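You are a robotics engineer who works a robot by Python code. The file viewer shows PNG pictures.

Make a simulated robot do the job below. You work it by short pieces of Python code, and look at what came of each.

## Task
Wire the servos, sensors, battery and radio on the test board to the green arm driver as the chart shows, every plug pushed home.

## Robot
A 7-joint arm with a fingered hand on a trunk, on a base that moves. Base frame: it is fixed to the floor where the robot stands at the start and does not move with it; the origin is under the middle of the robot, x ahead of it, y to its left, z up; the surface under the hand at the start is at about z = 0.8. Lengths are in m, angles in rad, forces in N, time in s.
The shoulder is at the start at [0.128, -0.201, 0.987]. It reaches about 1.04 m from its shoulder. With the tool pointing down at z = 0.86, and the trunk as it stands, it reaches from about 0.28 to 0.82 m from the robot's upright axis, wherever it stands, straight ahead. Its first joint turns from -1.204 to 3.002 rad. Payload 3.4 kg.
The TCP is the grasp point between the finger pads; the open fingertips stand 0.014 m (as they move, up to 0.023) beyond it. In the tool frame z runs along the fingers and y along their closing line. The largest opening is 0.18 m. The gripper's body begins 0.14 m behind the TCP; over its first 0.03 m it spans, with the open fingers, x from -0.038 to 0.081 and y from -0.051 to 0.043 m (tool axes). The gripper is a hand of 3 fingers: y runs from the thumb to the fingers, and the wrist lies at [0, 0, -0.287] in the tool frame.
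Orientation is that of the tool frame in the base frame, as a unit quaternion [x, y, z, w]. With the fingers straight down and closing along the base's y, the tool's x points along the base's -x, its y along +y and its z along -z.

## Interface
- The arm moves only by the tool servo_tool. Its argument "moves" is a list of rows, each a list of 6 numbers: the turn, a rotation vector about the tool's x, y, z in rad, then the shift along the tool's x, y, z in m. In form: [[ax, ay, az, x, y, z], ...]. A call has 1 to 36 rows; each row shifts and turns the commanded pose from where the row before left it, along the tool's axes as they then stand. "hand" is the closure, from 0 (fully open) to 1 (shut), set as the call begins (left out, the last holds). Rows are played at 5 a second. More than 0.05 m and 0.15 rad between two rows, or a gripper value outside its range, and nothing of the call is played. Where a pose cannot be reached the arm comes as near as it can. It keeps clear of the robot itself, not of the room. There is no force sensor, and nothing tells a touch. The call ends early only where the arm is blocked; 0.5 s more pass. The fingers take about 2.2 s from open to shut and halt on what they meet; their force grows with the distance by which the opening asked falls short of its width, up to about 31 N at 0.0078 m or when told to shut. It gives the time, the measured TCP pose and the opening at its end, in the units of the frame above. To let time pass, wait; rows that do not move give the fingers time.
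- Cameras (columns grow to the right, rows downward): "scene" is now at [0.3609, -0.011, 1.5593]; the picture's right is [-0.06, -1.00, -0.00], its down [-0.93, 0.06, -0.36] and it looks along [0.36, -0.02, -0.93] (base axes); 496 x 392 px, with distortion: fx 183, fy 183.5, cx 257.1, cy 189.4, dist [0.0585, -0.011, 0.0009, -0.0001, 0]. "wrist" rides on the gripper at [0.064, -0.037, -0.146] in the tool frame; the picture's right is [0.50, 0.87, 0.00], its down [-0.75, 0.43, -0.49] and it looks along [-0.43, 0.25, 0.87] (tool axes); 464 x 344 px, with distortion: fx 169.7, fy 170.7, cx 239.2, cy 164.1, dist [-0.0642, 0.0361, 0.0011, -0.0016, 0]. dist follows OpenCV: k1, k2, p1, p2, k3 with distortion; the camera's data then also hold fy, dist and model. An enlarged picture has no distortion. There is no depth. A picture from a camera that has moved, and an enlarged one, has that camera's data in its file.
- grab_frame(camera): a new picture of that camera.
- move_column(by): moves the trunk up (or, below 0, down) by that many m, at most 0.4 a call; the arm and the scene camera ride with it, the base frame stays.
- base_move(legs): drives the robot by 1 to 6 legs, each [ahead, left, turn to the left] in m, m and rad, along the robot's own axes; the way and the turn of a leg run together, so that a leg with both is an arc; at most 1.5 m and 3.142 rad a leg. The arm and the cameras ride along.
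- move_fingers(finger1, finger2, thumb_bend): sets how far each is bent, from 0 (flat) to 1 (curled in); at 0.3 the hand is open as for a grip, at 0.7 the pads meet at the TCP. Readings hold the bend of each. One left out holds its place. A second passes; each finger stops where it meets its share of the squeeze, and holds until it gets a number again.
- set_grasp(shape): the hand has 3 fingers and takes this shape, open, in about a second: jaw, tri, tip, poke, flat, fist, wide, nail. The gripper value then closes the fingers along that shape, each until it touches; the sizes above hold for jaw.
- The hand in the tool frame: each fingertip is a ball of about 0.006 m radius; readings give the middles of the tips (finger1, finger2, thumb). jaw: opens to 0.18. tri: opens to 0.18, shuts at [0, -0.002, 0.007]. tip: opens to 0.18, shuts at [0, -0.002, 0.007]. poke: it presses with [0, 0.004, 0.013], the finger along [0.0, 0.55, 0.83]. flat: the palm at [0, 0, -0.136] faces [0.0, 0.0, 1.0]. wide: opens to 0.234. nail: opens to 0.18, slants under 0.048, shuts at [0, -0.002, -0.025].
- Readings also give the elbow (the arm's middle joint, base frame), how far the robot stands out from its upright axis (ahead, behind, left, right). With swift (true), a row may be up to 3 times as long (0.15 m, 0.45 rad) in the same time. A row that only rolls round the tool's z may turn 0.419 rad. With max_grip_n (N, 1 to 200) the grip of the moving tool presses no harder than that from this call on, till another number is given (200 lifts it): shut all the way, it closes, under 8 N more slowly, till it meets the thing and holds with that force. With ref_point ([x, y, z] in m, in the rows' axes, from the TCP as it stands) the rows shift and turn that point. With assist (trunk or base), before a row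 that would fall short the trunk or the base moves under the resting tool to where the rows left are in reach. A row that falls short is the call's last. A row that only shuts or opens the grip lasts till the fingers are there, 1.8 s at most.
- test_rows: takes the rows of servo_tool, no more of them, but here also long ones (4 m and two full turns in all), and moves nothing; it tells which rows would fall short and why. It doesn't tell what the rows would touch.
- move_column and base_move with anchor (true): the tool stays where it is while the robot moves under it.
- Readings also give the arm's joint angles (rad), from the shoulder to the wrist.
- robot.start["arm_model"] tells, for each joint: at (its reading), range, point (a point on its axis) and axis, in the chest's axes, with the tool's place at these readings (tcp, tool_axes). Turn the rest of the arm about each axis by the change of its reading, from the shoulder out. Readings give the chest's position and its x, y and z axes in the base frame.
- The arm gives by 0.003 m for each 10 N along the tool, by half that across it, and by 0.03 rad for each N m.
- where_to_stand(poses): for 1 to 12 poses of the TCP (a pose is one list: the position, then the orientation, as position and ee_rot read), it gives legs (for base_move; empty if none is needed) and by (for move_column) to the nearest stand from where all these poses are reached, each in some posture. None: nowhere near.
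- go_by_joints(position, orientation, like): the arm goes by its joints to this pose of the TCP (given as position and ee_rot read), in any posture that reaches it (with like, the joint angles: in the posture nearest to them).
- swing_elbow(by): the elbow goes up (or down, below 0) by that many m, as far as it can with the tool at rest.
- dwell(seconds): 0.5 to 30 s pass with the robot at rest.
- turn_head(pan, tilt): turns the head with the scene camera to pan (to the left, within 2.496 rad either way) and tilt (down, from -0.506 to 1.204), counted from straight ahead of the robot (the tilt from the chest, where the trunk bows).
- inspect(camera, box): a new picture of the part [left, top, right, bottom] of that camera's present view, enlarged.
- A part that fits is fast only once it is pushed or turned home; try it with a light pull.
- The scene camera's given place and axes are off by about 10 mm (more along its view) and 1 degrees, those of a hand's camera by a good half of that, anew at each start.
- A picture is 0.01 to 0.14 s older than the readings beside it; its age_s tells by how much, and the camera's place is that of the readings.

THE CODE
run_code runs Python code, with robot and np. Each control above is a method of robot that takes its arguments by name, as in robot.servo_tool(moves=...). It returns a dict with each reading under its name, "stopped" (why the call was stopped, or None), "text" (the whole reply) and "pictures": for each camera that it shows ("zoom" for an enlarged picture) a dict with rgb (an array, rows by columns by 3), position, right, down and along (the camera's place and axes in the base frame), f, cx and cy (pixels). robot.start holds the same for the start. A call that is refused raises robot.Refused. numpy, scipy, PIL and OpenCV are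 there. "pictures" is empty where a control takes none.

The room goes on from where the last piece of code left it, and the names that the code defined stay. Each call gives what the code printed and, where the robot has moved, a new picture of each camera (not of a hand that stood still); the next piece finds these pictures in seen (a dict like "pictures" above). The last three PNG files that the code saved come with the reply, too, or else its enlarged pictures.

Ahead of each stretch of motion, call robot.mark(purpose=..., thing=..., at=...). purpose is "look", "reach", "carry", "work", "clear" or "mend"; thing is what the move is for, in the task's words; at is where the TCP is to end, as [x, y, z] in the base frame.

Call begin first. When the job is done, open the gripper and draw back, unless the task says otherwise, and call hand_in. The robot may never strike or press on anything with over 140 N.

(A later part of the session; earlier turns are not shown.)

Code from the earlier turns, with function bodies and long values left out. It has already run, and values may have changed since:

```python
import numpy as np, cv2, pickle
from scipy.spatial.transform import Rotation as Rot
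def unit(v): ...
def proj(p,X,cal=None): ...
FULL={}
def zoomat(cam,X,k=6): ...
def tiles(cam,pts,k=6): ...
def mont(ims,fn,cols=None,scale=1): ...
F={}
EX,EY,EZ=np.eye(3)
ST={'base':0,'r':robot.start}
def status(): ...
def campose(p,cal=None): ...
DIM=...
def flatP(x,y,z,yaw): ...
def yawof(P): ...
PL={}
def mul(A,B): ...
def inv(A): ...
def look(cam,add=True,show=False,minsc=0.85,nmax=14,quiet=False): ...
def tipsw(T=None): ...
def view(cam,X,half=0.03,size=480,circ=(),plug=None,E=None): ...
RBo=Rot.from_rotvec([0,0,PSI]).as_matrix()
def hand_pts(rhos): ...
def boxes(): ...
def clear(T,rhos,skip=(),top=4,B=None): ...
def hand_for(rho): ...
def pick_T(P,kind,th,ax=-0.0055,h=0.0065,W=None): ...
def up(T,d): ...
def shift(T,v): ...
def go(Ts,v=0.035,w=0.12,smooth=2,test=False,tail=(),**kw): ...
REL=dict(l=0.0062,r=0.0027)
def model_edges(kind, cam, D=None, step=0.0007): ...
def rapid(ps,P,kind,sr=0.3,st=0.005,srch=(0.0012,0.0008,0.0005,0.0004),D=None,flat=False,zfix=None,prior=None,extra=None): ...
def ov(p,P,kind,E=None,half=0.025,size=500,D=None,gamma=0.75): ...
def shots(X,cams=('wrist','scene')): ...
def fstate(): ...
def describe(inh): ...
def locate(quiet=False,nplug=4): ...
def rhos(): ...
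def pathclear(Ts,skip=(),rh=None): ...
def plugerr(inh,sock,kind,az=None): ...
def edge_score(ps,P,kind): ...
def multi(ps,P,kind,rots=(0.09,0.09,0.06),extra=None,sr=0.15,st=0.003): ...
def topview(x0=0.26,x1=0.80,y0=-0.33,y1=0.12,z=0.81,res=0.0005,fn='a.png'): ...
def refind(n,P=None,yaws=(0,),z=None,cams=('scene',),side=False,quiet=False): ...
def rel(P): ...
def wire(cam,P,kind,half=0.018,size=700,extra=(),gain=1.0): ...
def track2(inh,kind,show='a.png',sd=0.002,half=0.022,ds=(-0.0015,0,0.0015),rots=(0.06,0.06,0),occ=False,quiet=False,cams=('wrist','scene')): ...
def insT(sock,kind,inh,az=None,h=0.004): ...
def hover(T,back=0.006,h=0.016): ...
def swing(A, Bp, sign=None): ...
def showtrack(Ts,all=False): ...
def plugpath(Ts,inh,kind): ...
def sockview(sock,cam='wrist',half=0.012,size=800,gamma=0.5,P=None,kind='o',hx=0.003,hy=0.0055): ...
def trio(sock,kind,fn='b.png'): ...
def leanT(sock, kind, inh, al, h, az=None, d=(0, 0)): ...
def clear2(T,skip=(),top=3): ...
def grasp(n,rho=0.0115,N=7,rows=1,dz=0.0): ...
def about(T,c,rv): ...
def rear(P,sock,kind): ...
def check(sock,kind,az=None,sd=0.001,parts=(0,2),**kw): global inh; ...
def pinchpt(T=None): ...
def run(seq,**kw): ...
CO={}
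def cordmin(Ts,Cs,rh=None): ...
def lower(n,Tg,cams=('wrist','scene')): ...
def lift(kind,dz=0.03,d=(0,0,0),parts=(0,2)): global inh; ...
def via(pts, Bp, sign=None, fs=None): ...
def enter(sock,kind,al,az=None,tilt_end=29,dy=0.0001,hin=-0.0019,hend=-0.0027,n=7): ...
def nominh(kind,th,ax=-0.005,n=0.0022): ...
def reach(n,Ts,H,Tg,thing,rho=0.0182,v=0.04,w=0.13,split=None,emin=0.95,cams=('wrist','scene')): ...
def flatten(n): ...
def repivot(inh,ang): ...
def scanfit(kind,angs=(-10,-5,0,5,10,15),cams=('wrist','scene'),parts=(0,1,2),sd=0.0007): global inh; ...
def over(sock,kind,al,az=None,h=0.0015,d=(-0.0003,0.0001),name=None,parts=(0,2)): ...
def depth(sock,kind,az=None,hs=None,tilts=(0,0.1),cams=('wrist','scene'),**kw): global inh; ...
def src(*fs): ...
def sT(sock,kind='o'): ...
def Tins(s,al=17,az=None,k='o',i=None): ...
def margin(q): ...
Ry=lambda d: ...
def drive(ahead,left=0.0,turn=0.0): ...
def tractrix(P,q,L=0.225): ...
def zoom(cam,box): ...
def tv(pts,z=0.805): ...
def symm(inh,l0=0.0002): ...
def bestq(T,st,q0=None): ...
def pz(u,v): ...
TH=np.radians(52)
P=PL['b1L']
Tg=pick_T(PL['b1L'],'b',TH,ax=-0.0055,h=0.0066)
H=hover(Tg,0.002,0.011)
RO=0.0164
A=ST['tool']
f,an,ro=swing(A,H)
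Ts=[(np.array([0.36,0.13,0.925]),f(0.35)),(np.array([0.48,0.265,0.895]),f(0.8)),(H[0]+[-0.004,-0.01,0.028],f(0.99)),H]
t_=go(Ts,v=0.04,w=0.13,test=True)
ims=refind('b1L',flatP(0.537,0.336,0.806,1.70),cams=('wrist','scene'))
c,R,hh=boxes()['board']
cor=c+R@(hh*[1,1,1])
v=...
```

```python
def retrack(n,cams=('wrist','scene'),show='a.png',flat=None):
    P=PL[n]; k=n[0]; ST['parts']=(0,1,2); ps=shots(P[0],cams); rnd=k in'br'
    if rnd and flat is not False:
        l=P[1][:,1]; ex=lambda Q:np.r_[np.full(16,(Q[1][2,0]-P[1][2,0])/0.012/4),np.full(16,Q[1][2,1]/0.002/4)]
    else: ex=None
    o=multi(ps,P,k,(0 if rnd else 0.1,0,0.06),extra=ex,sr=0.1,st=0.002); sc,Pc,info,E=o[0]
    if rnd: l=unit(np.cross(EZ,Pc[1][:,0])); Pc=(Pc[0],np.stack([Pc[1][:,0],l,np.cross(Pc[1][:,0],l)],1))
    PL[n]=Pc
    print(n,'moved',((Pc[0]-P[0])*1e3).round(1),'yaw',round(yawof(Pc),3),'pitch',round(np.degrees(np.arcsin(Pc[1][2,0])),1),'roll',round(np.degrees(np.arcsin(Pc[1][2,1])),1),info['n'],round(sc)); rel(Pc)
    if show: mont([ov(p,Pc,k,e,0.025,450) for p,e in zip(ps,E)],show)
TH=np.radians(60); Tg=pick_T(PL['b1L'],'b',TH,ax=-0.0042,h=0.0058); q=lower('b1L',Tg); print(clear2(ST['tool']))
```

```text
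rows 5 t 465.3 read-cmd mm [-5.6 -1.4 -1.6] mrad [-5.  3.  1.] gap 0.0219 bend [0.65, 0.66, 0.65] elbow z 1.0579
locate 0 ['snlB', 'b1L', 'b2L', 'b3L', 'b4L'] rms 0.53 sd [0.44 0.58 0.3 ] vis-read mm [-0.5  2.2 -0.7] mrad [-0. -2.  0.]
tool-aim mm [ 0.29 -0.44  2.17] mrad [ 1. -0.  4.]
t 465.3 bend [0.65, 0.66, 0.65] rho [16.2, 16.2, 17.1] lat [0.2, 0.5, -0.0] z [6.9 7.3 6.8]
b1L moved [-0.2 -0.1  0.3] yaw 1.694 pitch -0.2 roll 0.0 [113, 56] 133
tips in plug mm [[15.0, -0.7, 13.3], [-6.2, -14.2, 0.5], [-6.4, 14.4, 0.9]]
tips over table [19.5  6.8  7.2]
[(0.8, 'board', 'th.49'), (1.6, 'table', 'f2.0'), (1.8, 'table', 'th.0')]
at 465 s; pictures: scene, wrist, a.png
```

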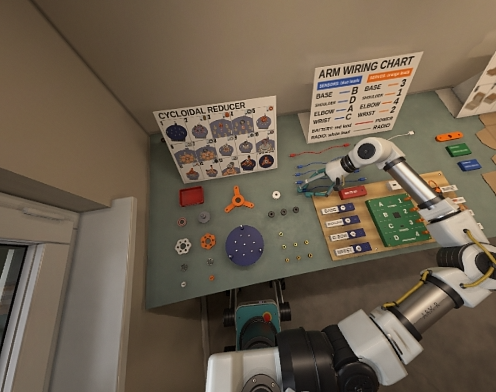

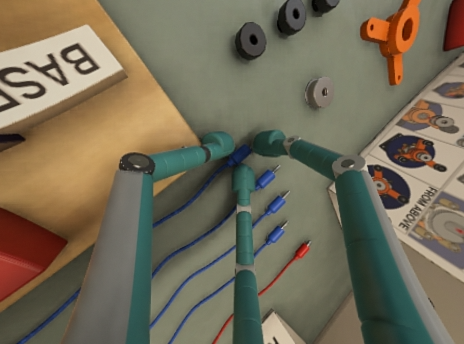

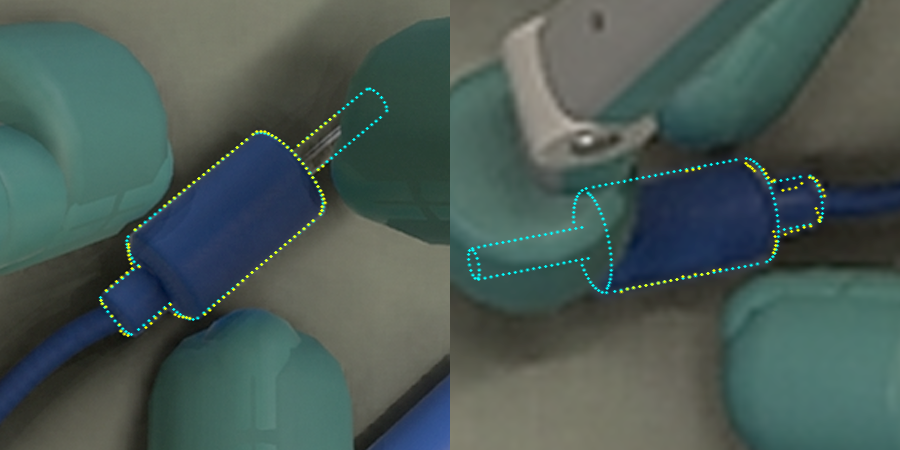

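```python
inh=grasp('b1L',rho=0.0095,dz=-0.0005)
```

```text
rows 1 t 466.2 read-cmd mm [-5.1 -1.1 -3.4] mrad [-5.  3.  1.] gap 0.0135 bend [0.69, 0.68, 0.67] elbow z 1.0579
t 466.2 bend [0.69, 0.68, 0.67] rho [9.6, 11.3, 11.6] lat [-0.4, -0.6, -0.2] z [5.8 5.8 7.2]
locate 0 ['snlB', 'b2L', 'b3L', 'b4L', 'r1L'] rms 0.47 sd [0.36 0.55 0.3 ] vis-read mm [-0.6  1.7  0.3] mrad [-2.  1.  0.]
pinch dist 20.1 tips h [15.8  8.4  6.9]
inh [49, 21] scores [(47, np.float64(-0.0)), (47, np.float64(0.1)), (46, np.float64(-0.1)), (45, np.float64(-0.1)), (45, np.float64(-0.2)), (39, np.float64(-0.6))] moved mm [ 0.3 -0.1  0.1] deg [0.1 3.7 0.8]
theta 56.2 z in plug [ 0.56 -0.01 -0.83] tips in plug mm [[7.7, -0.3, 10.0], [-4.7, -10.7, 1.8], [-4.3, 9.4, 0.2]]
lowest mm -0.1
at 466 s; pictures: scene, wrist, a.png
```

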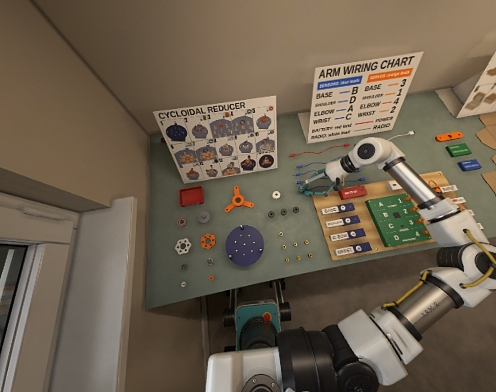

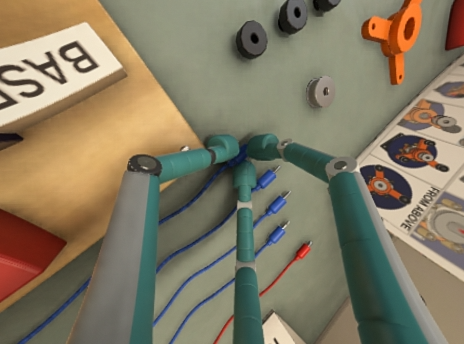

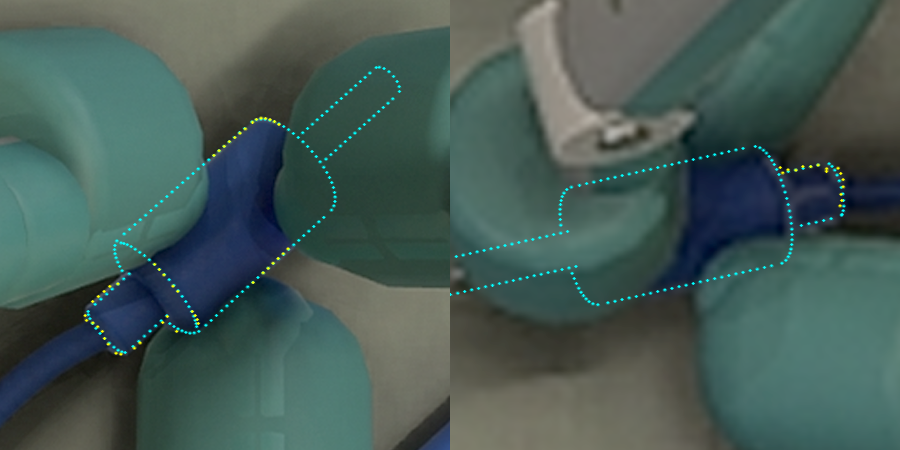

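```python
robot.mark(purpose='carry',thing='blue BASE lead, first plug',at=[float(x) for x in insT('snB','b',inh)[0]]); lift('b',parts=(0,1,2))
P=mul(ST['tool'],inh); mont([wire('wrist',P,'b',0.025,600,gain=1.8),wire('scene',P,'b',0.025,600,gain=1.4)],'b.png')
```

```text
rows 6 t 468.6 read-cmd mm [-5.9 -1.5 -4.6] mrad [-7.  4.  1.] gap 0.0119 bend [0.69, 0.68, 0.67] elbow z 1.0698
t 468.6 bend [0.69, 0.68, 0.67] rho [8.8, 10.2, 11.6] lat [-0.3, 0.8, -0.2] z [5.7 6.5 7.2]
locate 0 ['snlB', 'b3L', 'b4L'] rms 0.04 sd [0.71 0.69 0.5 ] vis-read mm [ 0.7  2.8 -1.3] mrad [-0. -1. -1.]
inh [56, 28] scores [(63, np.float64(0.6)), (61, np.float64(0.5)), (61, np.float64(0.5)), (61, np.float64(0.5)), (60, np.float64(0.6)), (60, np.float64(0.5))] moved mm [-0.4  0.3 -1. ] deg [ 0.5  3.4 -0. ]
pinch 18.4 theta 52.7 z in plug [ 0.61 -0.01 -0.8 ] tips in plug mm [[6.7, -0.6, 11.0], [-4.5, -9.2, 1.6], [-4.0, 9.1, 0.8]]
at 469 s; pictures: scene, wrist, a.png, b.png
```

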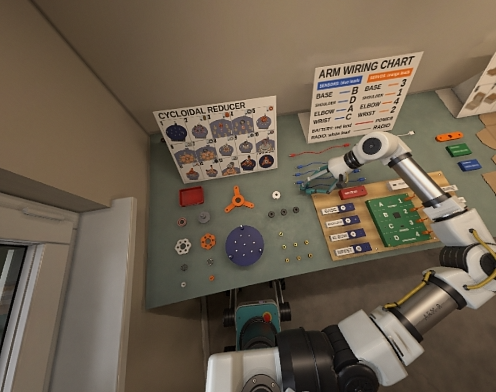

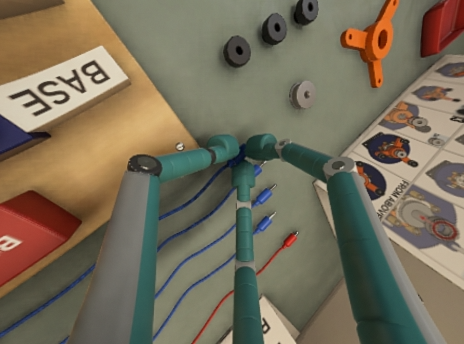

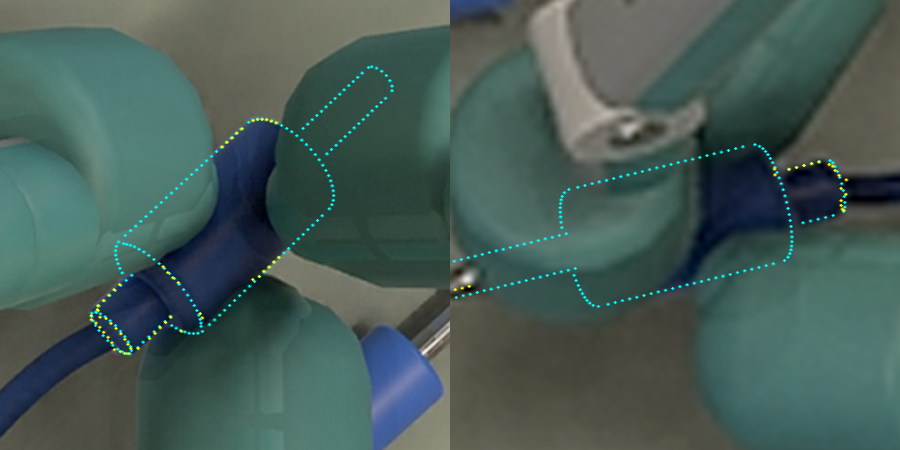

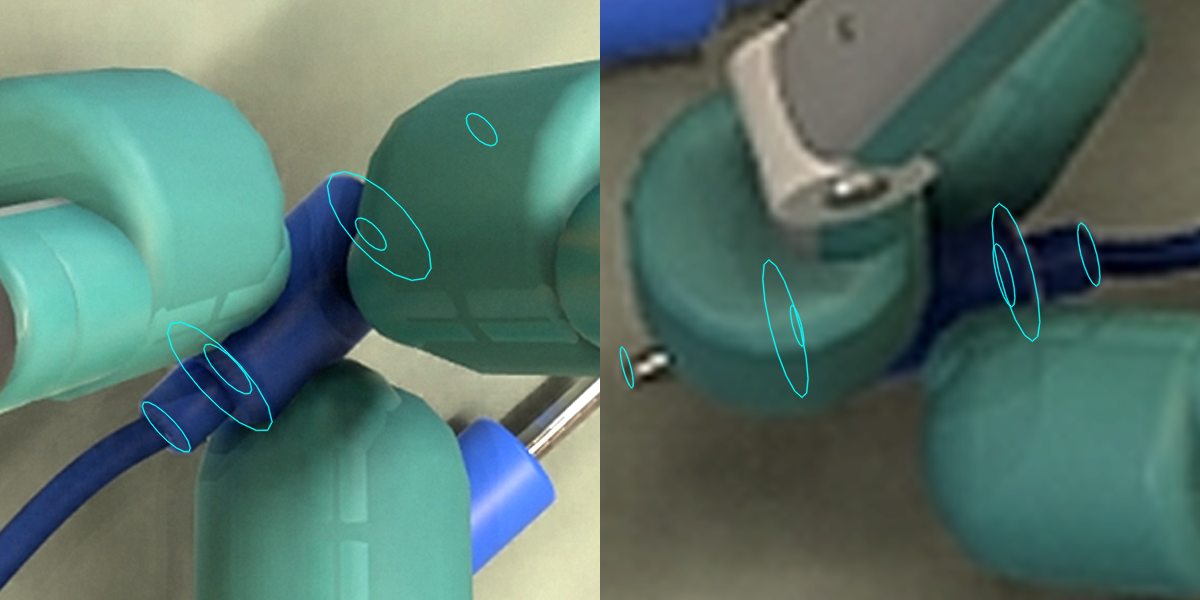

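```python
L0=nominh('b',50)[1][:,1]
def unroll(i):
    a=i[1][:,0]; l=unit(L0-a*(L0@a)); return i[0],np.stack([a,l,np.cross(a,l)],1)
_track2=track2
def track2(inh,kind,**kw):
    if kind in'br':
        kw.setdefault('rots',(0,0.06,0.04)); kw.setdefault('half',0.028); return unroll(_track2(inh,kind,**kw))
    return _track2(inh,kind,**kw)
inh=unroll(inh); AL=np.radians(17); Bp=leanT('snB','b',inh,AL,0.007)
Ts=via([(0.505,0.275,0.885),(0.462,0.20,0.905),(0.452,0.172,0.885)],Bp,fs=[0.3,0.85,1.0])
print(pathclear(Ts),plugpath(Ts,inh,'b')); t_=go(Ts,v=0.028,w=0.12,test=True); print(t_)
if t_.startswith('every') and pathclear(Ts)[0][0][0]>4:
    go(Ts,v=0.028,w=0.12); fstate(); e=check('snB','b',parts=(0,1,2)); trio('snB','b'); im=topview(0.36,0.72,-0.08,0.38,0.805,0.0005,'c.png')
```

```text
swing, roll [ 45. -99.]
(((14.7, 'shaftB', 'f2.47'), 29), 30) (0.0065, 'sensorB', 16, 17)
every row is in reach
rows 19 t 473.0 read-cmd mm [-5.4  0.1 -2.5] mrad [-9.  7. -3.] gap 0.0112 bend [0.69, 0.68, 0.67] elbow z 0.9408
t 473.0 bend [0.69, 0.68, 0.67] rho [8.2, 10.2, 11.6] lat [-1.5, 0.8, -0.2] z [6.8 6.5 7.2]
locate 4 ['snlE', 'snlB'] rms 0.2 sd [0.16 0.18 0.13] vis-read mm [ 0.1  0.6 -1.7] mrad [ 1. -2.  1.]
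inh [51, 43] scores [(60, np.float64(1.3)), (60, np.float64(1.2)), (60, np.float64(1.2)), (59, np.float64(1.2)), (59, np.float64(1.4)), (59, np.float64(1.2))] moved mm [ 0.3 -0.4 -1.2] deg [-1.8  1.   1.8]
pinch 18.4 theta 51.7 z in plug [ 0.62 -0.03 -0.78] tips in plug mm [[6.5, 0.7, 11.1], [-5.1, -8.7, 2.7], [-4.0, 9.6, 2.0]]
rear off mm [10.35  0.11] gap if upright 21.46
snB tip off mm [ 0.88 -1.08] tip h 8.04 face h 20.96 tilt/yaw deg [-2.1 16.6  0.3]
at 473 s; pictures: scene, wrist, a.png, b.png, c.png
```

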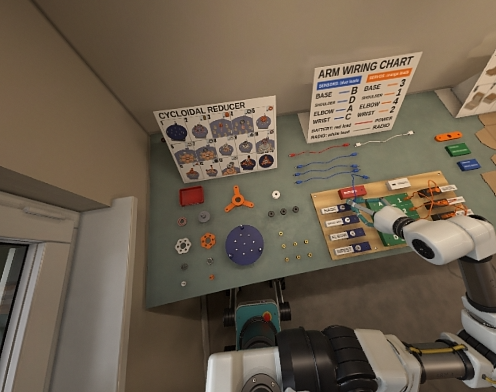

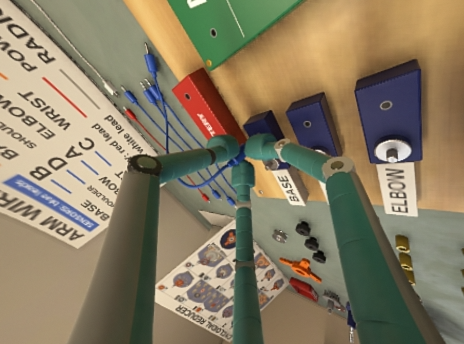

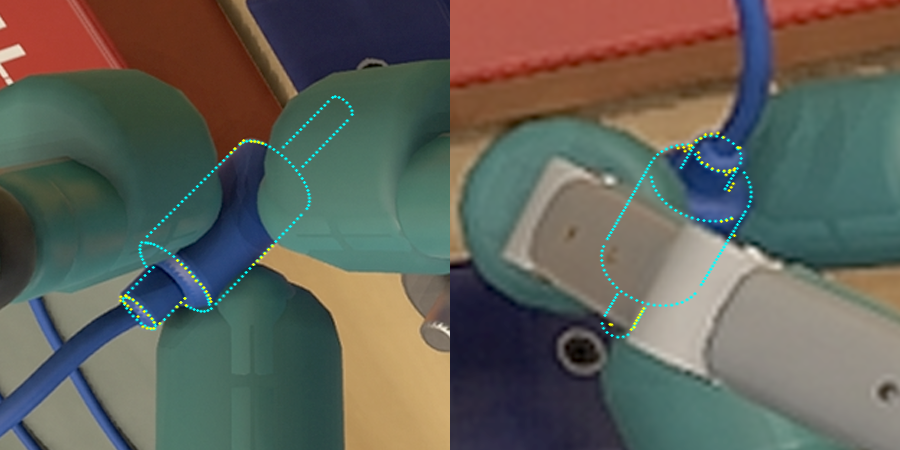

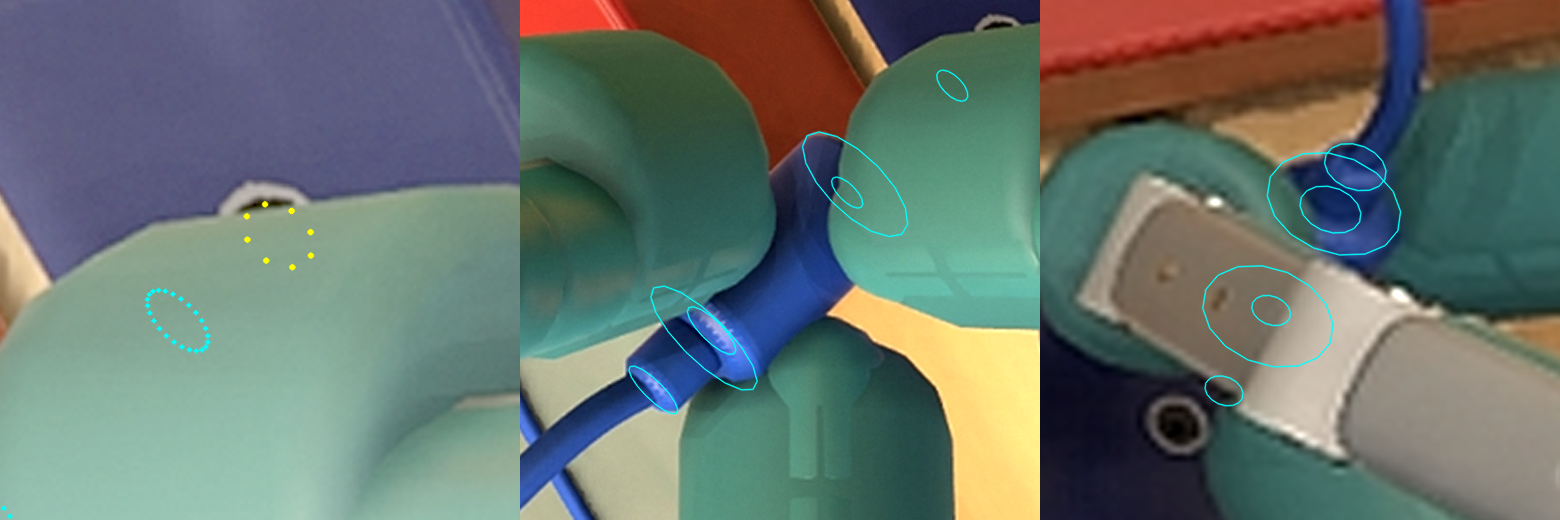

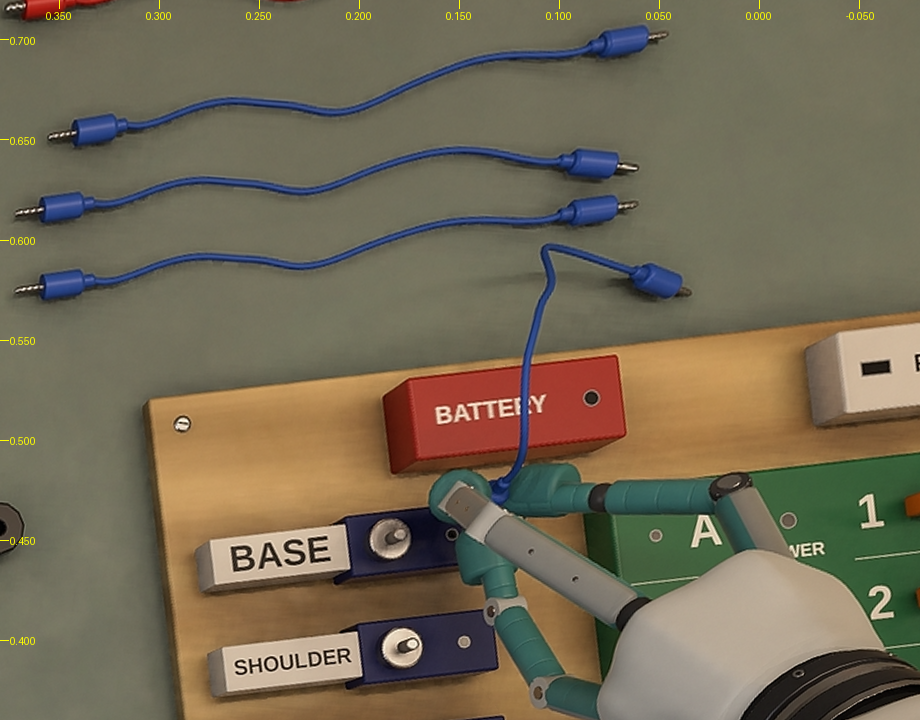

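```python
def trackr(i,kind,cams=('wrist','scene'),sl=0.0005,sy=0.03,show='a.png',parts=(0,2),pitches=(0,-0.06,0.06),ds=(-0.001,0,0.001),quiet=False):
    T=ST['tool']; P=mul(T,i); ps=shots(P[0],cams); ST['parts']=parts; tp=tipsw(); c=(tp[1]+tp[2])/2; l0=T[1]@L0; v=unit(P[0]-campose(FULL['wrist'])[1])
    for p in ps: p.pop('occ',None)
    def ex(Q):
        a=Q[1][:,0]; m=Q[0]+a*((c-Q[0])@a); return np.r_[np.full(16,((c-m)@l0-0.0002)/sl/4),np.full(16,(a@l0)/sy/4)]
    out=[]
    for pt in pitches:
        for d in ds:
            S=about((P[0]+v*d,P[1]),c,l0*pt); Pc,info,E=rapid(ps,S,kind,sr=0.2,st=0.004,prior=P,extra=ex); out.append((edge_score(ps,Pc,kind),Pc,info,E))
    out.sort(key=lambda a:-a[0]); D=DIM[kind]; tip=lambda Q:Q[0]+Q[1][:,0]*(D['L']/2+D['tl'])
    good=[o for o in out if o[0]>out[0][0]-3]; Q=(np.mean([o[1][0] for o in good],0),Rot.from_matrix([o[1][1] for o in good]).mean().as_matrix())
    if not quiet: print('fits',[(round(o[0]),((tip(o[1])-tip(P))@RBo*1e3).round(1).tolist()) for o in out[:5]],out[0][2]['n'])
    ST['ims']=[ov(p,Q,kind,e,0.022,600) for p,e in zip(ps,out[0][3])]
    if show: mont(ST['ims'],show)
    return unroll(mul(inv(T),Q))
i1=trackr(inh,'b'); describe(i1); plugerr(i1,'snB','b')
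i2=trackr(inh,'b',cams=('wrist',),show=None); describe(i2); plugerr(i2,'snB','b')
```

```text
fits [(53, [0.4, 0.2, -0.3]), (52, [0.4, 0.3, -0.3]), (51, [0.3, 0.2, -0.3]), (51, [-1.0, -0.5, 0.2]), (50, [-0.6, -0.0, 0.1])] [52, 40]
theta 52.2 z in plug [ 0.61 -0.03 -0.79] tips in plug mm [[6.4, 0.9, 11.2], [-5.3, -8.5, 2.9], [-4.1, 9.8, 2.2]]
snB tip off mm [ 0.78 -1.04] tip h 7.9 face h 20.79 tilt/yaw deg [-2.3 17.1  0.3]
fits [(33, [-0.7, -0.2, 1.2]), (33, [-0.9, -0.3, 1.2]), (33, [-0.8, -0.3, 1.1]), (32, [-1.0, -0.3, 1.3]), (32, [-0.9, -0.3, 1.2])] [55]
theta 50.3 z in plug [ 0.64 -0.01 -0.77] tips in plug mm [[7.2, 0.1, 9.6], [-4.0, -9.7, 0.9], [-3.4, 8.7, 0.2]]
snB tip off mm [ 0.03 -1.34] tip h 9.25 face h 22.27 tilt/yaw deg [-0.6 15.3  0.1]
at 473 s; pictures: a.png
```

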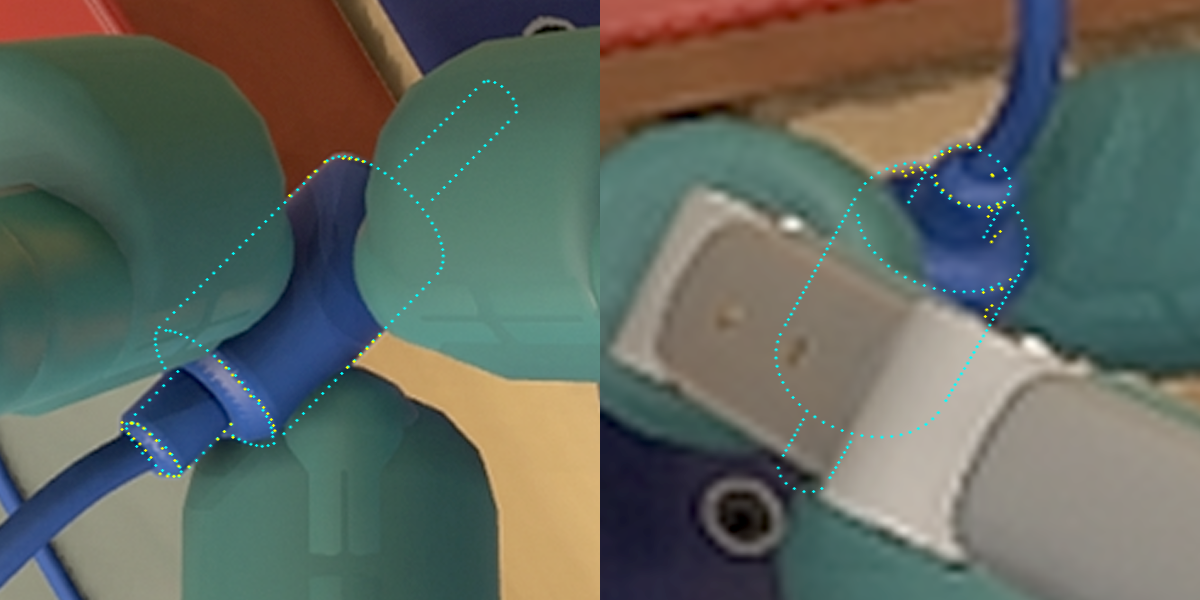

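```python
def outline(cam,P,kind,half=0.018,size=800,gamma=0.6,X=None):
    X=P[0] if X is None else X; p=zoomat(cam,X,6); R,t=campose(p); ppm=p['f']/((X-t)@R[:,2]); c=proj(p,X); k=size/(2*half*ppm)
    M=np.array([[k,0,size/2-k*c[0]],[0,k,size/2-k*c[1]]]); im=cv2.warpAffine(np.ascontiguousarray(p['rgb']),M,(size,size),flags=cv2.INTER_CUBIC); im=np.clip(290*(im/255.)**gamma,0,255).astype(np.uint8)
    E=model_edges(kind,P[1].T@(t-P[0]),None,0.001)
    for q in proj(p,np.array([m[0] for m in E])@P[1].T+P[0])@M[:,:2].T+M[:,2]: cv2.circle(im,tuple((q*16).round().astype(int)),24,(255,255,0),-1,cv2.LINE_AA,4)
    return im
P=mul(ST['tool'],i1); mont([outline('wrist',P,'b',X=P[0]-P[1][:,0]*0.003),outline('scene',P,'b')],'a.png')
```

```text
at 473 s; pictures: a.png
```

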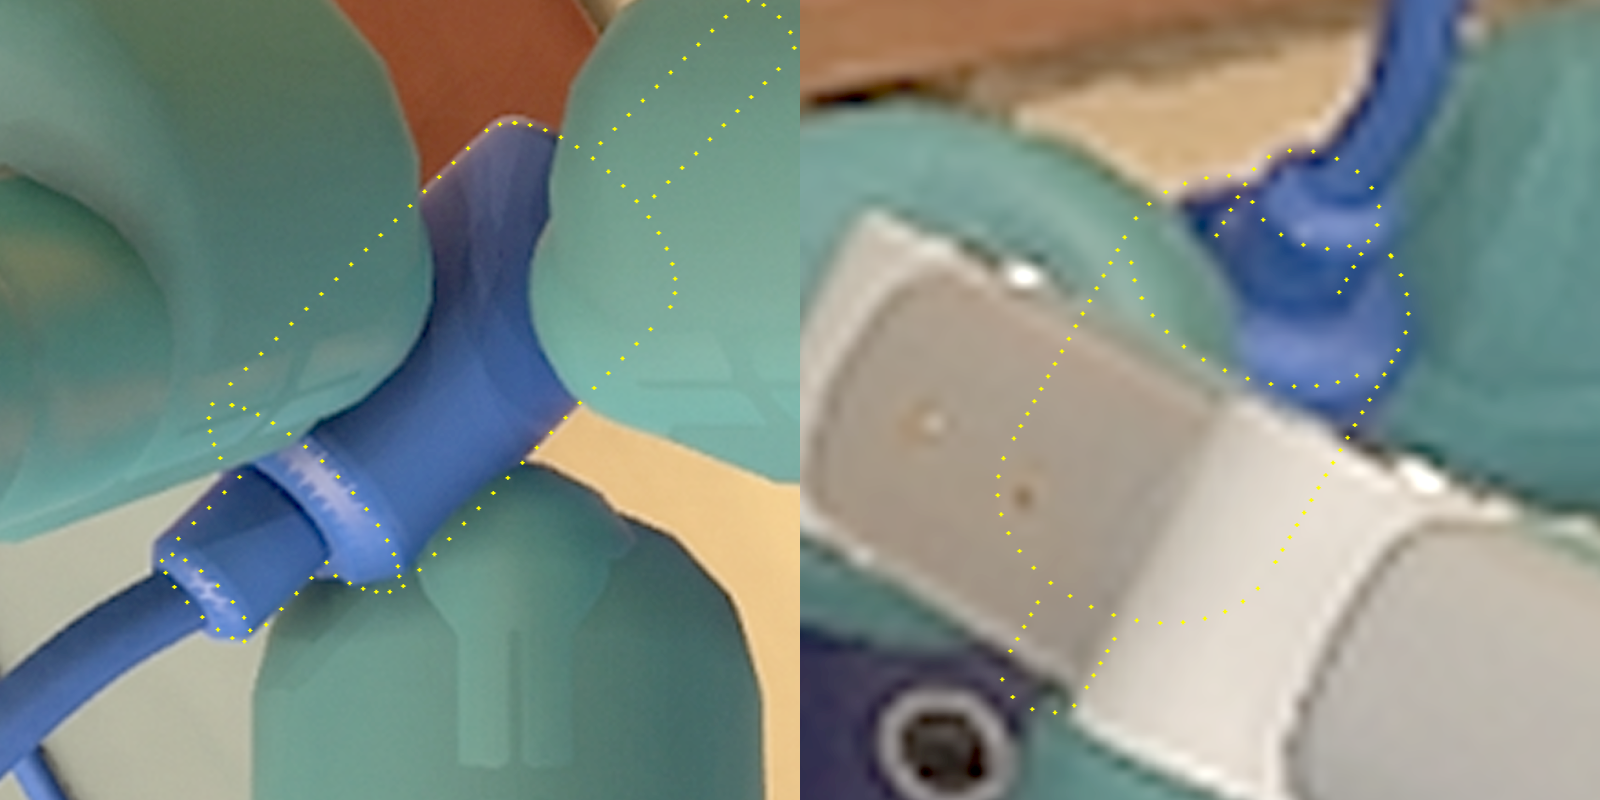

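```python
T=ST['tool']; P=mul(T,i1); ps=shots(P[0],('wrist',)); ST['parts']=(0,2); D0=dict(DIM['b']); R0=dict(REL); res=[]
tp=tipsw(); c=(tp[1]+tp[2])/2; l0=T[1]@L0
def ex(Q):
    a=Q[1][:,0]; m=Q[0]+a*((c-Q[0])@a); return np.r_[np.full(16,((c-m)@l0-0.0002)/0.0003/4),np.full(16,(a@l0)/0.02/4)]
for r_ in (0.0027,0.003):
  for l_ in (0.0057,0.0062):
    for L_,W_ in ((0.0196,0.0118),(0.020,0.012)):
      for ch_ in (0.0008,0.0013):
        REL.update(r=r_,l=l_); DIM['b'].update(L=L_,W=W_,ch=ch_)
        Pc,info,E=rapid(ps,P,'b',sr=0.2,st=0.004,extra=ex,srch=(0.0012,0.0008,0.0008,0.0005,0.0004)); tip=Pc[0]+Pc[1][:,0]*(L_/2+0.0135)
        res.append((round(edge_score(ps,Pc,'b')),r_,l_,L_,W_,ch_,info['n'],((tip-F['snB'])@RBo*1e3).round(1).tolist()))
REL.update(R0); DIM['b']=D0
for r_ in sorted(res,key=lambda a:-a[0]): print(r_)
```

```text
(32, 0.003, 0.0057, 0.02, 0.012, 0.0013, [47], [0.6, -0.9, 8.2])
(31, 0.003, 0.0062, 0.0196, 0.0118, 0.0008, [52], [0.5, -0.8, 8.4])
(31, 0.003, 0.0062, 0.0196, 0.0118, 0.0013, [55], [-0.3, -1.1, 8.3])
(31, 0.003, 0.0062, 0.02, 0.012, 0.0013, [57], [0.8, -0.7, 7.9])
(30, 0.0027, 0.0062, 0.02, 0.012, 0.0008, [50], [1.5, -0.4, 8.3])
(30, 0.0027, 0.0062, 0.02, 0.012, 0.0013, [53], [0.9, -0.7, 8.3])
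(30, 0.003, 0.0057, 0.0196, 0.0118, 0.0008, [47], [0.1, -1.1, 8.9])
(30, 0.003, 0.0062, 0.02, 0.012, 0.0008, [51], [1.4, -0.4, 7.9])
(29, 0.0027, 0.0062, 0.0196, 0.0118, 0.0008, [55], [0.4, -1.0, 8.8])
(29, 0.0027, 0.0062, 0.0196, 0.0118, 0.0013, [54], [-0.3, -1.4, 8.9])
(29, 0.003, 0.0057, 0.0196, 0.0118, 0.0013, [48], [-0.8, -1.6, 9.1])
(29, 0.003, 0.0057, 0.02, 0.012, 0.0008, [47], [1.2, -0.5, 8.2])
(27, 0.0027, 0.0057, 0.02, 0.012, 0.0013, [51], [0.3, -1.0, 8.6])
(26, 0.0027, 0.0057, 0.0196, 0.0118, 0.0013, [50], [-1.0, -1.6, 9.4])
(25, 0.0027, 0.0057, 0.0196, 0.0118, 0.0008, [47], [-0.0, -1.1, 9.0])
(25, 0.0027, 0.0057, 0.02, 0.012, 0.0008, [52], [1.0, -0.7, 8.5])
at 473 s; pictures: 7058_zoom.png
```

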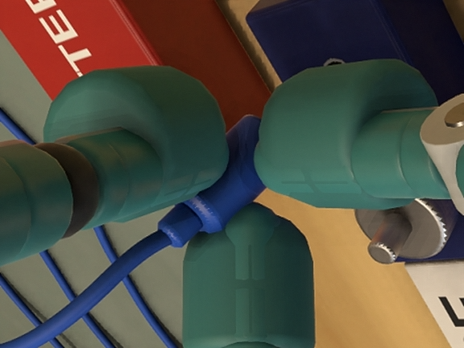

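```python
REL.update(r=0.003,l=0.006); DIM['b'].update(L=0.020,W=0.012,ch=0.0012)
inh=trackr(i1,'b',sl=0.0003,sy=0.02,show=None); describe(inh); plugerr(inh,'snB','b')
def checkr(sock,kind,az=None,**kw):
    global inh
    locate(); look('scene',add=False,quiet=True); tp=tipsw(); inh=trackr(inh,kind,sl=0.0003,sy=0.02,**kw)
    print('pinch',round(np.linalg.norm(tp[1]-tp[2])*1e3,1),end=' '); describe(inh); P=mul(ST['tool'],inh); rear(P,sock,kind); e=plugerr(inh,sock,kind,az)
    mont([outline('wrist',P,kind,0.024,700,X=P[0]+P[1][:,0]*0.006),outline('scene',P,kind,0.02,700,X=P[0]+P[1][:,0]*0.008)],'a.png'); return e
def overr(sock,kind,al,az=None,h=0.0015,d=(-0.0002,0.0),name=None):
    T1=leanT(sock,kind,inh,al,h,az,d); robot.mark(purpose='work',thing='push plug into '+(name or sock),at=[float(x) for x in insT(sock,kind,inh,az,h=0)[0]])
    go([up(T1,0.002),T1],v=0.004,w=0.04,smooth=1); fstate(); e=checkr(sock,kind,az); print(clear2(ST['tool'])); return e
e=overr('snB','b',AL,h=0.001,name='BASE sensor jack')
```

```text
fits [(54, [0.6, 0.8, -0.4]), (53, [-0.2, 0.3, 0.2]), (53, [0.4, 0.7, -0.3]), (52, [0.3, 0.7, -0.3]), (52, [0.7, 0.6, -0.3])] [56, 41]
theta 51.7 z in plug [ 0.62 -0.02 -0.78] tips in plug mm [[6.2, 1.1, 11.5], [-5.2, -8.5, 3.0], [-4.5, 9.8, 2.3]]
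snB tip off mm [ 1.07 -0.43] tip h 7.49 face h 20.42 tilt/yaw deg [-1.  16.7  0.1]
rows 4 t 474.6 read-cmd mm [-4.8  0.6 -2.8] mrad [-8.  9. -4.] gap 0.0112 bend [0.69, 0.68, 0.67] elbow z 0.9359
t 474.6 bend [0.69, 0.68, 0.67] rho [8.2, 10.2, 11.6] lat [-1.5, 0.8, -0.2] z [6.8 6.5 7.2]
locate 4 ['snlE', 'snlB'] rms 0.25 sd [0.15 0.17 0.13] vis-read mm [-0.4  1.4 -2.1] mrad [ 0. -3.  0.]
fits [(54, [-0.9, -0.2, 0.3]), (52, [-0.7, -0.3, 0.2]), (52, [-0.7, -0.2, 0.2]), (52, [-0.8, -0.3, 0.2]), (51, [-0.7, -0.3, 0.2])] [57, 32]
pinch 18.4 theta 52.7 z in plug [ 0.61 -0.02 -0.8 ] tips in plug mm [[6.4, 0.9, 11.0], [-5.2, -8.8, 2.8], [-4.4, 9.6, 2.1]]
rear off mm [9.72 1.15] gap if upright 13.73
snB tip off mm [-0.7   1.09] tip h 0.44 face h 13.27 tilt/yaw deg [-0.1 18.1 -0.1]
[(10.4, 'shaftB', 'f2.47'), (12.8, 'sensorB', 'f1.47'), (17.5, 'sensorS', 'f1.49')]
at 475 s; pictures: scene, wrist, a.png
```

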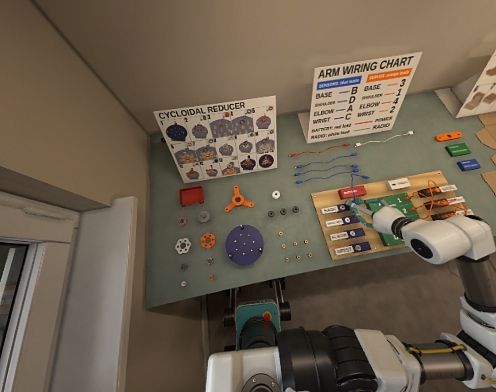

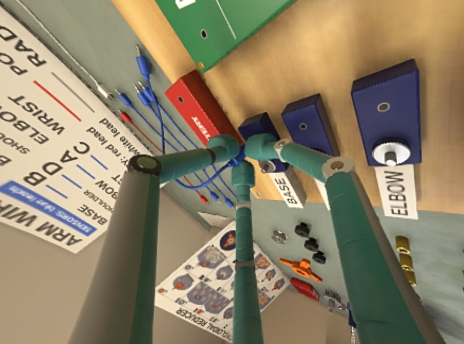

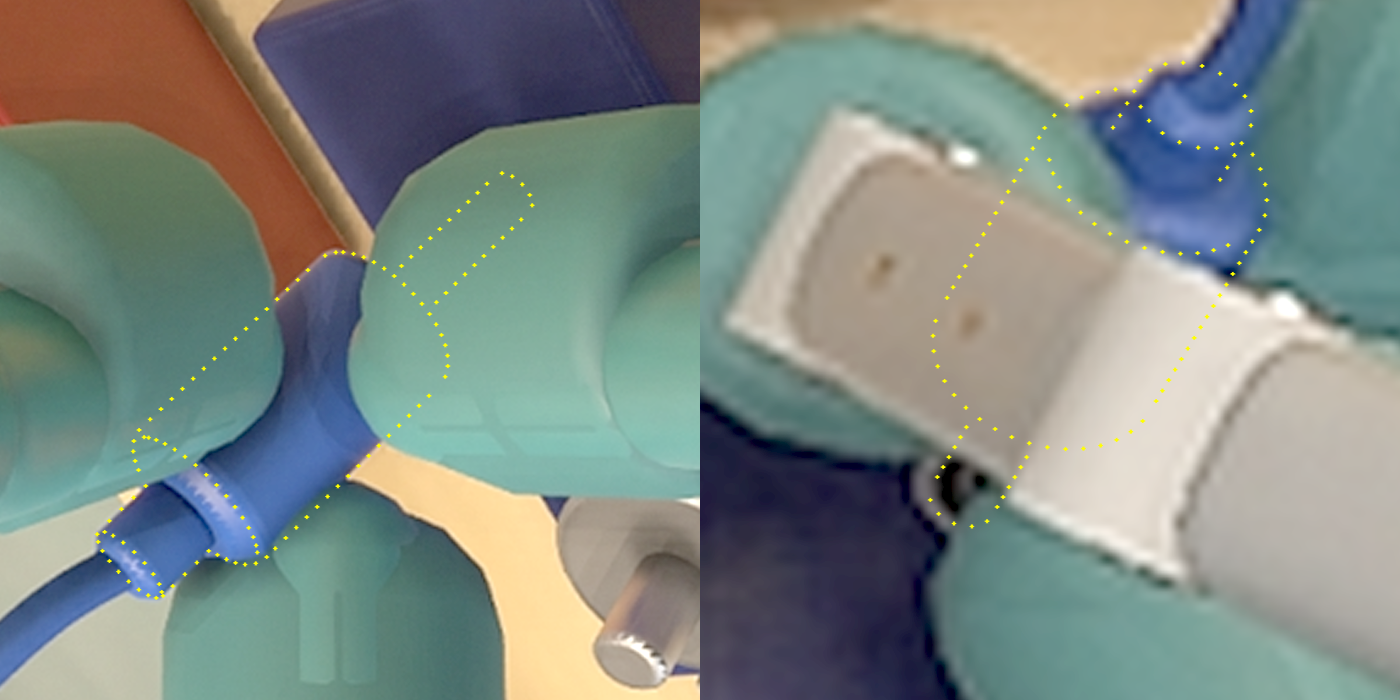

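```python
P=mul(ST['tool'],inh); acc=[]
for k in range(4): acc.append(sockview('snB','scene',0.008,700,0.5,kind='b').astype(float))
def rawview(cam,X,half,size=700,gamma=0.5,n=4):
    a=0
    for k in range(n):
        p=zoomat(cam,X,6); R,t=campose(p); ppm=p['f']/((X-t)@R[:,2]); c=proj(p,X); kk=size/(2*half*ppm)
        M=np.array([[kk,0,size/2-kk*c[0]],[0,kk,size/2-kk*c[1]]]); a=a+cv2.warpAffine(np.ascontiguousarray(p['rgb']),M,(size,size),flags=cv2.INTER_CUBIC)/n
    return np.clip(300*(a/255.)**gamma,0,255).astype(np.uint8)
mont([rawview('scene',F['snB']+[0,0,0.002],0.008),sockview('snB','scene',0.008,700,0.5,P=P,kind='b')],'a.png')
```

```text
at 475 s; pictures: a.png
```

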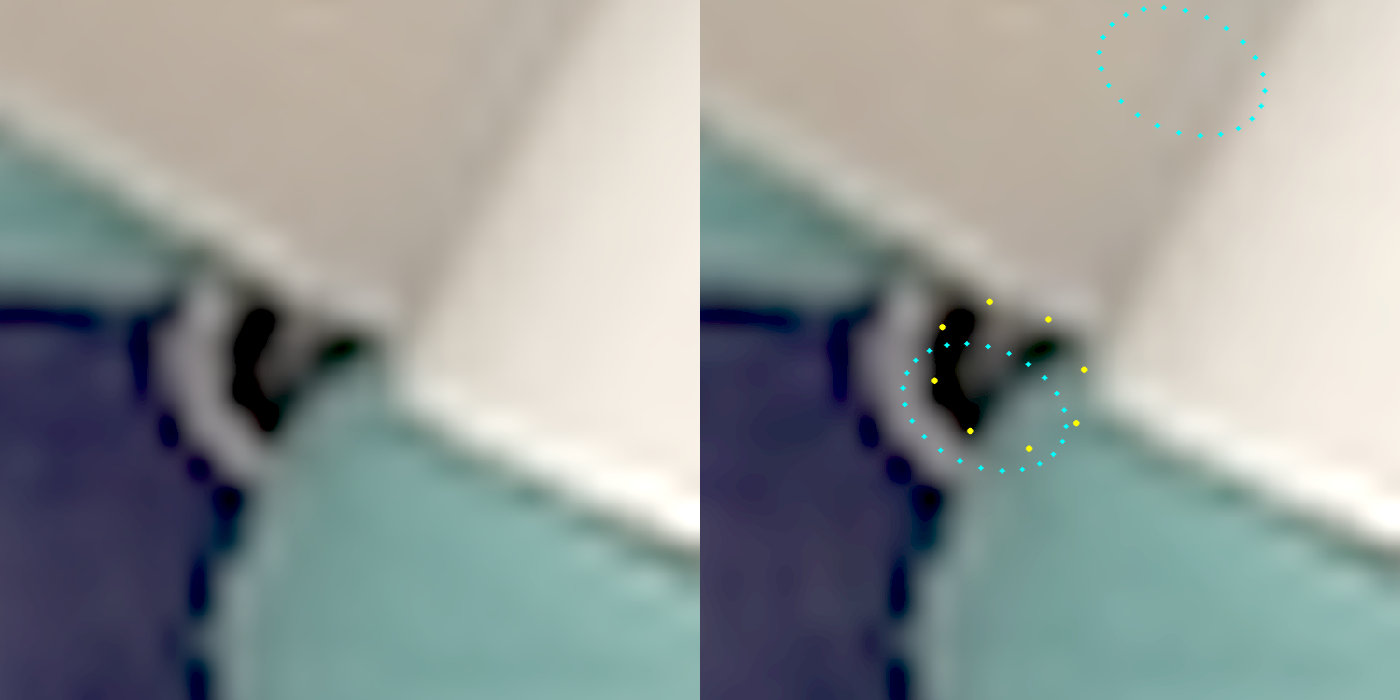

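```python
DIM['b']['tl']=0.0132
Ps,h,e=enter('snB','b',AL,tilt_end=30,hin=-0.0024,hend=-0.0034,n=8,dy=0.0003); Z0=ST['err'][0][2]
mont([outline('wrist',Ps,'b',0.024,700,X=Ps[0]+Ps[1][:,0]*0.006),outline('scene',Ps,'b',0.02,700,X=Ps[0]+Ps[1][:,0]*0.008)],'b.png')
```

```text
rows 12 t 477.4 read-cmd mm [-5.2 -0.1 -4.5] mrad [-8.  5. -5.] gap 0.0121 bend [0.7, 0.68, 0.67] elbow z 0.9475
t 477.4 bend [0.7, 0.68, 0.67] rho [6.8, 11.4, 11.0] lat [-0.2, -0.5, 0.1] z [4.8 6.  7.5]
locate 4 ['snlE', 'snlS', 'batT', 'snlB'] rms 0.3 sd [0.15 0.16 0.13] vis-read mm [-0.6  1.1 -0.9] mrad [-1. -1.  1.]
snB face h mm 10.75 off [-0.12 -0.42] tilt/yaw [ 0.1 -0.2 -1.2] [45, 31] [50, 50, 38, 37, 35]
rear off mm [-0.23 -0.49] gap if upright 10.75
theta 29.9 z in plug [ 0.87 -0.01 -0.5 ] tips in plug mm [[0.4, -0.1, 15.6], [-4.8, -10.2, 4.4], [-3.1, 9.4, 3.8]]
[(9.4, 'shaftB', 'f2.47'), (14.3, 'sensorS', 'f1.47'), (14.5, 'sensorB', 'f1.0')]
at 478 s; pictures: scene, wrist, a.png, b.png
```

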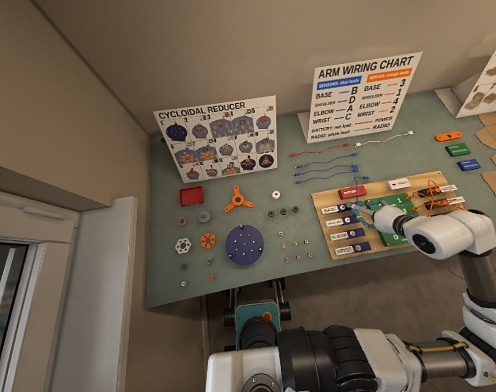

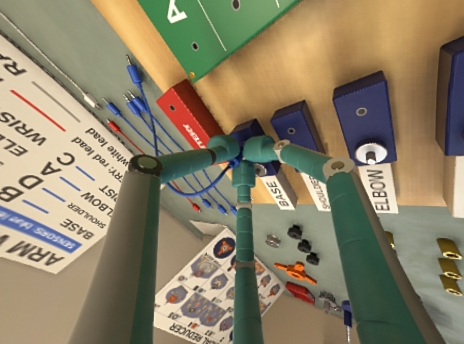

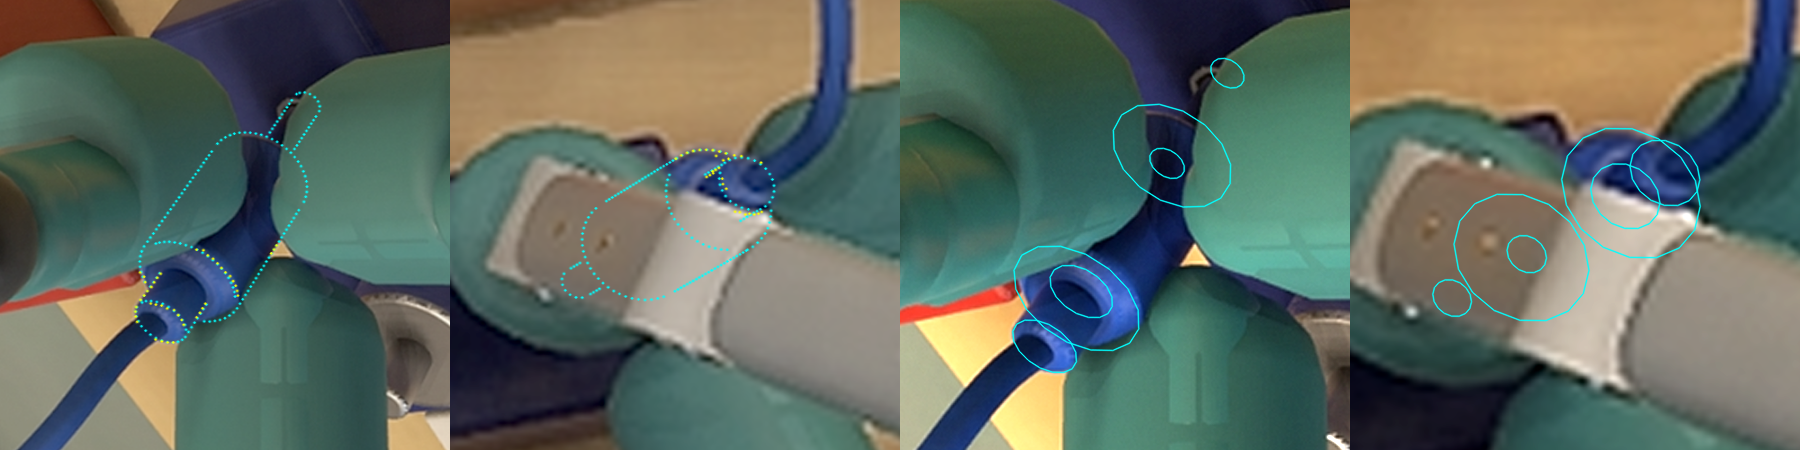

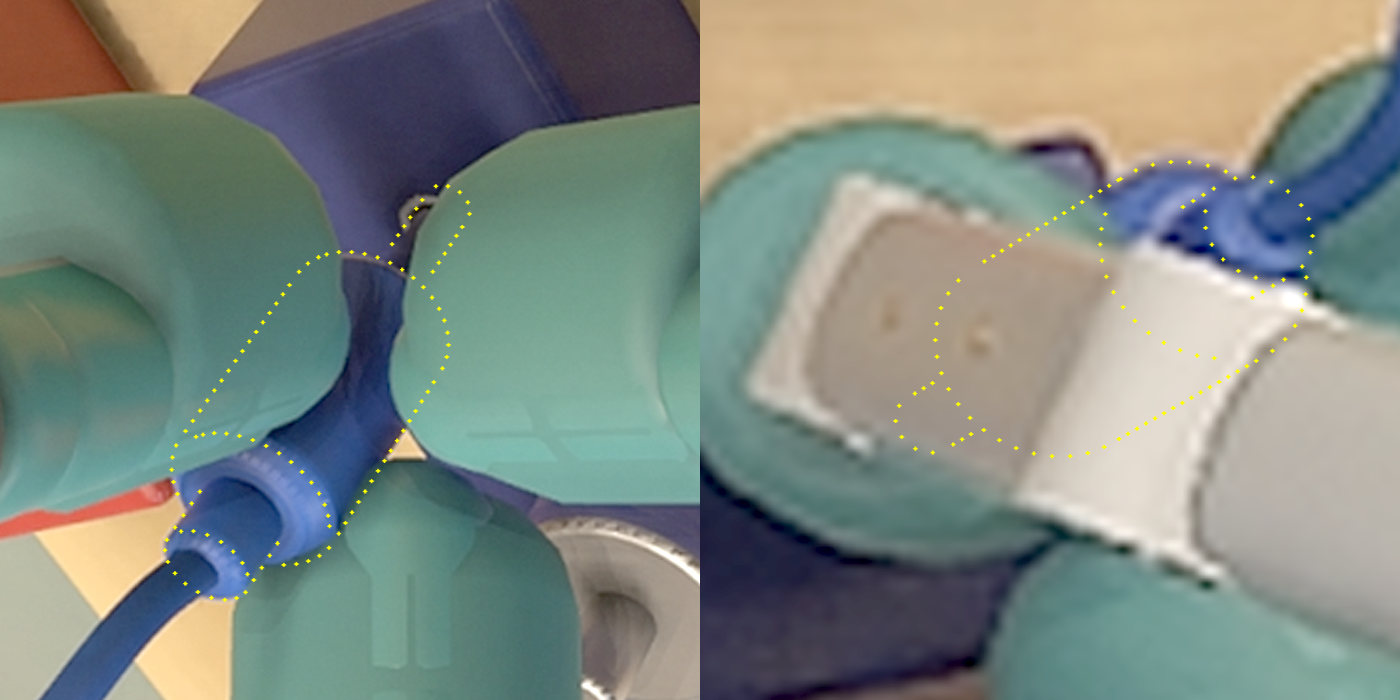

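```python
def depthr(sock,kind,**kw):
    Ps,h,e=depth(sock,kind,**kw); mont([outline('wrist',Ps,kind,0.022,600,X=Ps[0]+Ps[1][:,0]*0.002),outline('scene',Ps,kind,0.018,600,X=Ps[0])],'a.png'); return Ps,h,e
def pushr(sock,kind,e,dz,N=7,rho=None,gain=0.8,tx=(0.0005,0.0),step=0.0013):
    global inh
    A=ST['tool']; d=RBo@np.r_[(np.array(tx)-e[:2])*gain,0]; n=int(np.ceil(dz/step)); k=dict(hand=hand_for(rho)) if rho else {}
    run([shift(A,d)]+[shift(A,d-EZ*z) for z in np.arange(1,n+1)*dz/n],max_grip_n=N,**k); fstate(); print('arm gives',round((ST['err'][0][2]-Z0)*1e3,1))
    return depthr(sock,kind)
Ps,h,e=pushr('snB','b',e,0.006,N=7)
```

```text
rows 6 t 479.0 read-cmd mm [-7.   0.5 -2.5] mrad [-9.  6. -3.] gap 0.0102 bend [0.7, 0.7, 0.68] elbow z 0.9495
t 479.0 bend [0.7, 0.7, 0.68] rho [6.8, 6.8, 9.5] lat [-0.2, -0.7, -0.6] z [4.8 5.7 6.3]
arm gives 2.0
locate 4 ['snlE', 'snlS', 'batT', 'snlB'] rms 0.38 sd [0.14 0.16 0.12] vis-read mm [ 0.5  0.6 -1.9] mrad [-0. -2. -1.]
snB face h mm 8.82 off [1.12 0.65] tilt/yaw [ 2.2  7.1 -0.4] [39, 52] [57, 30, 22, 20, 20]
rear off mm [ 4.67 -0.47] gap if upright 9.04
theta 37.1 z in plug [ 0.8   0.01 -0.6 ] tips in plug mm [[5.9, -0.2, 18.7], [0.8, -6.7, 10.4], [-0.3, 7.5, 8.2]]
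[(9.3, 'shaftB', 'f2.48'), (9.5, 'sensorB', 'f1.0'), (9.6, 'sensorS', 'f1.47')]
at 479 s; pictures: scene, wrist, a.png
```

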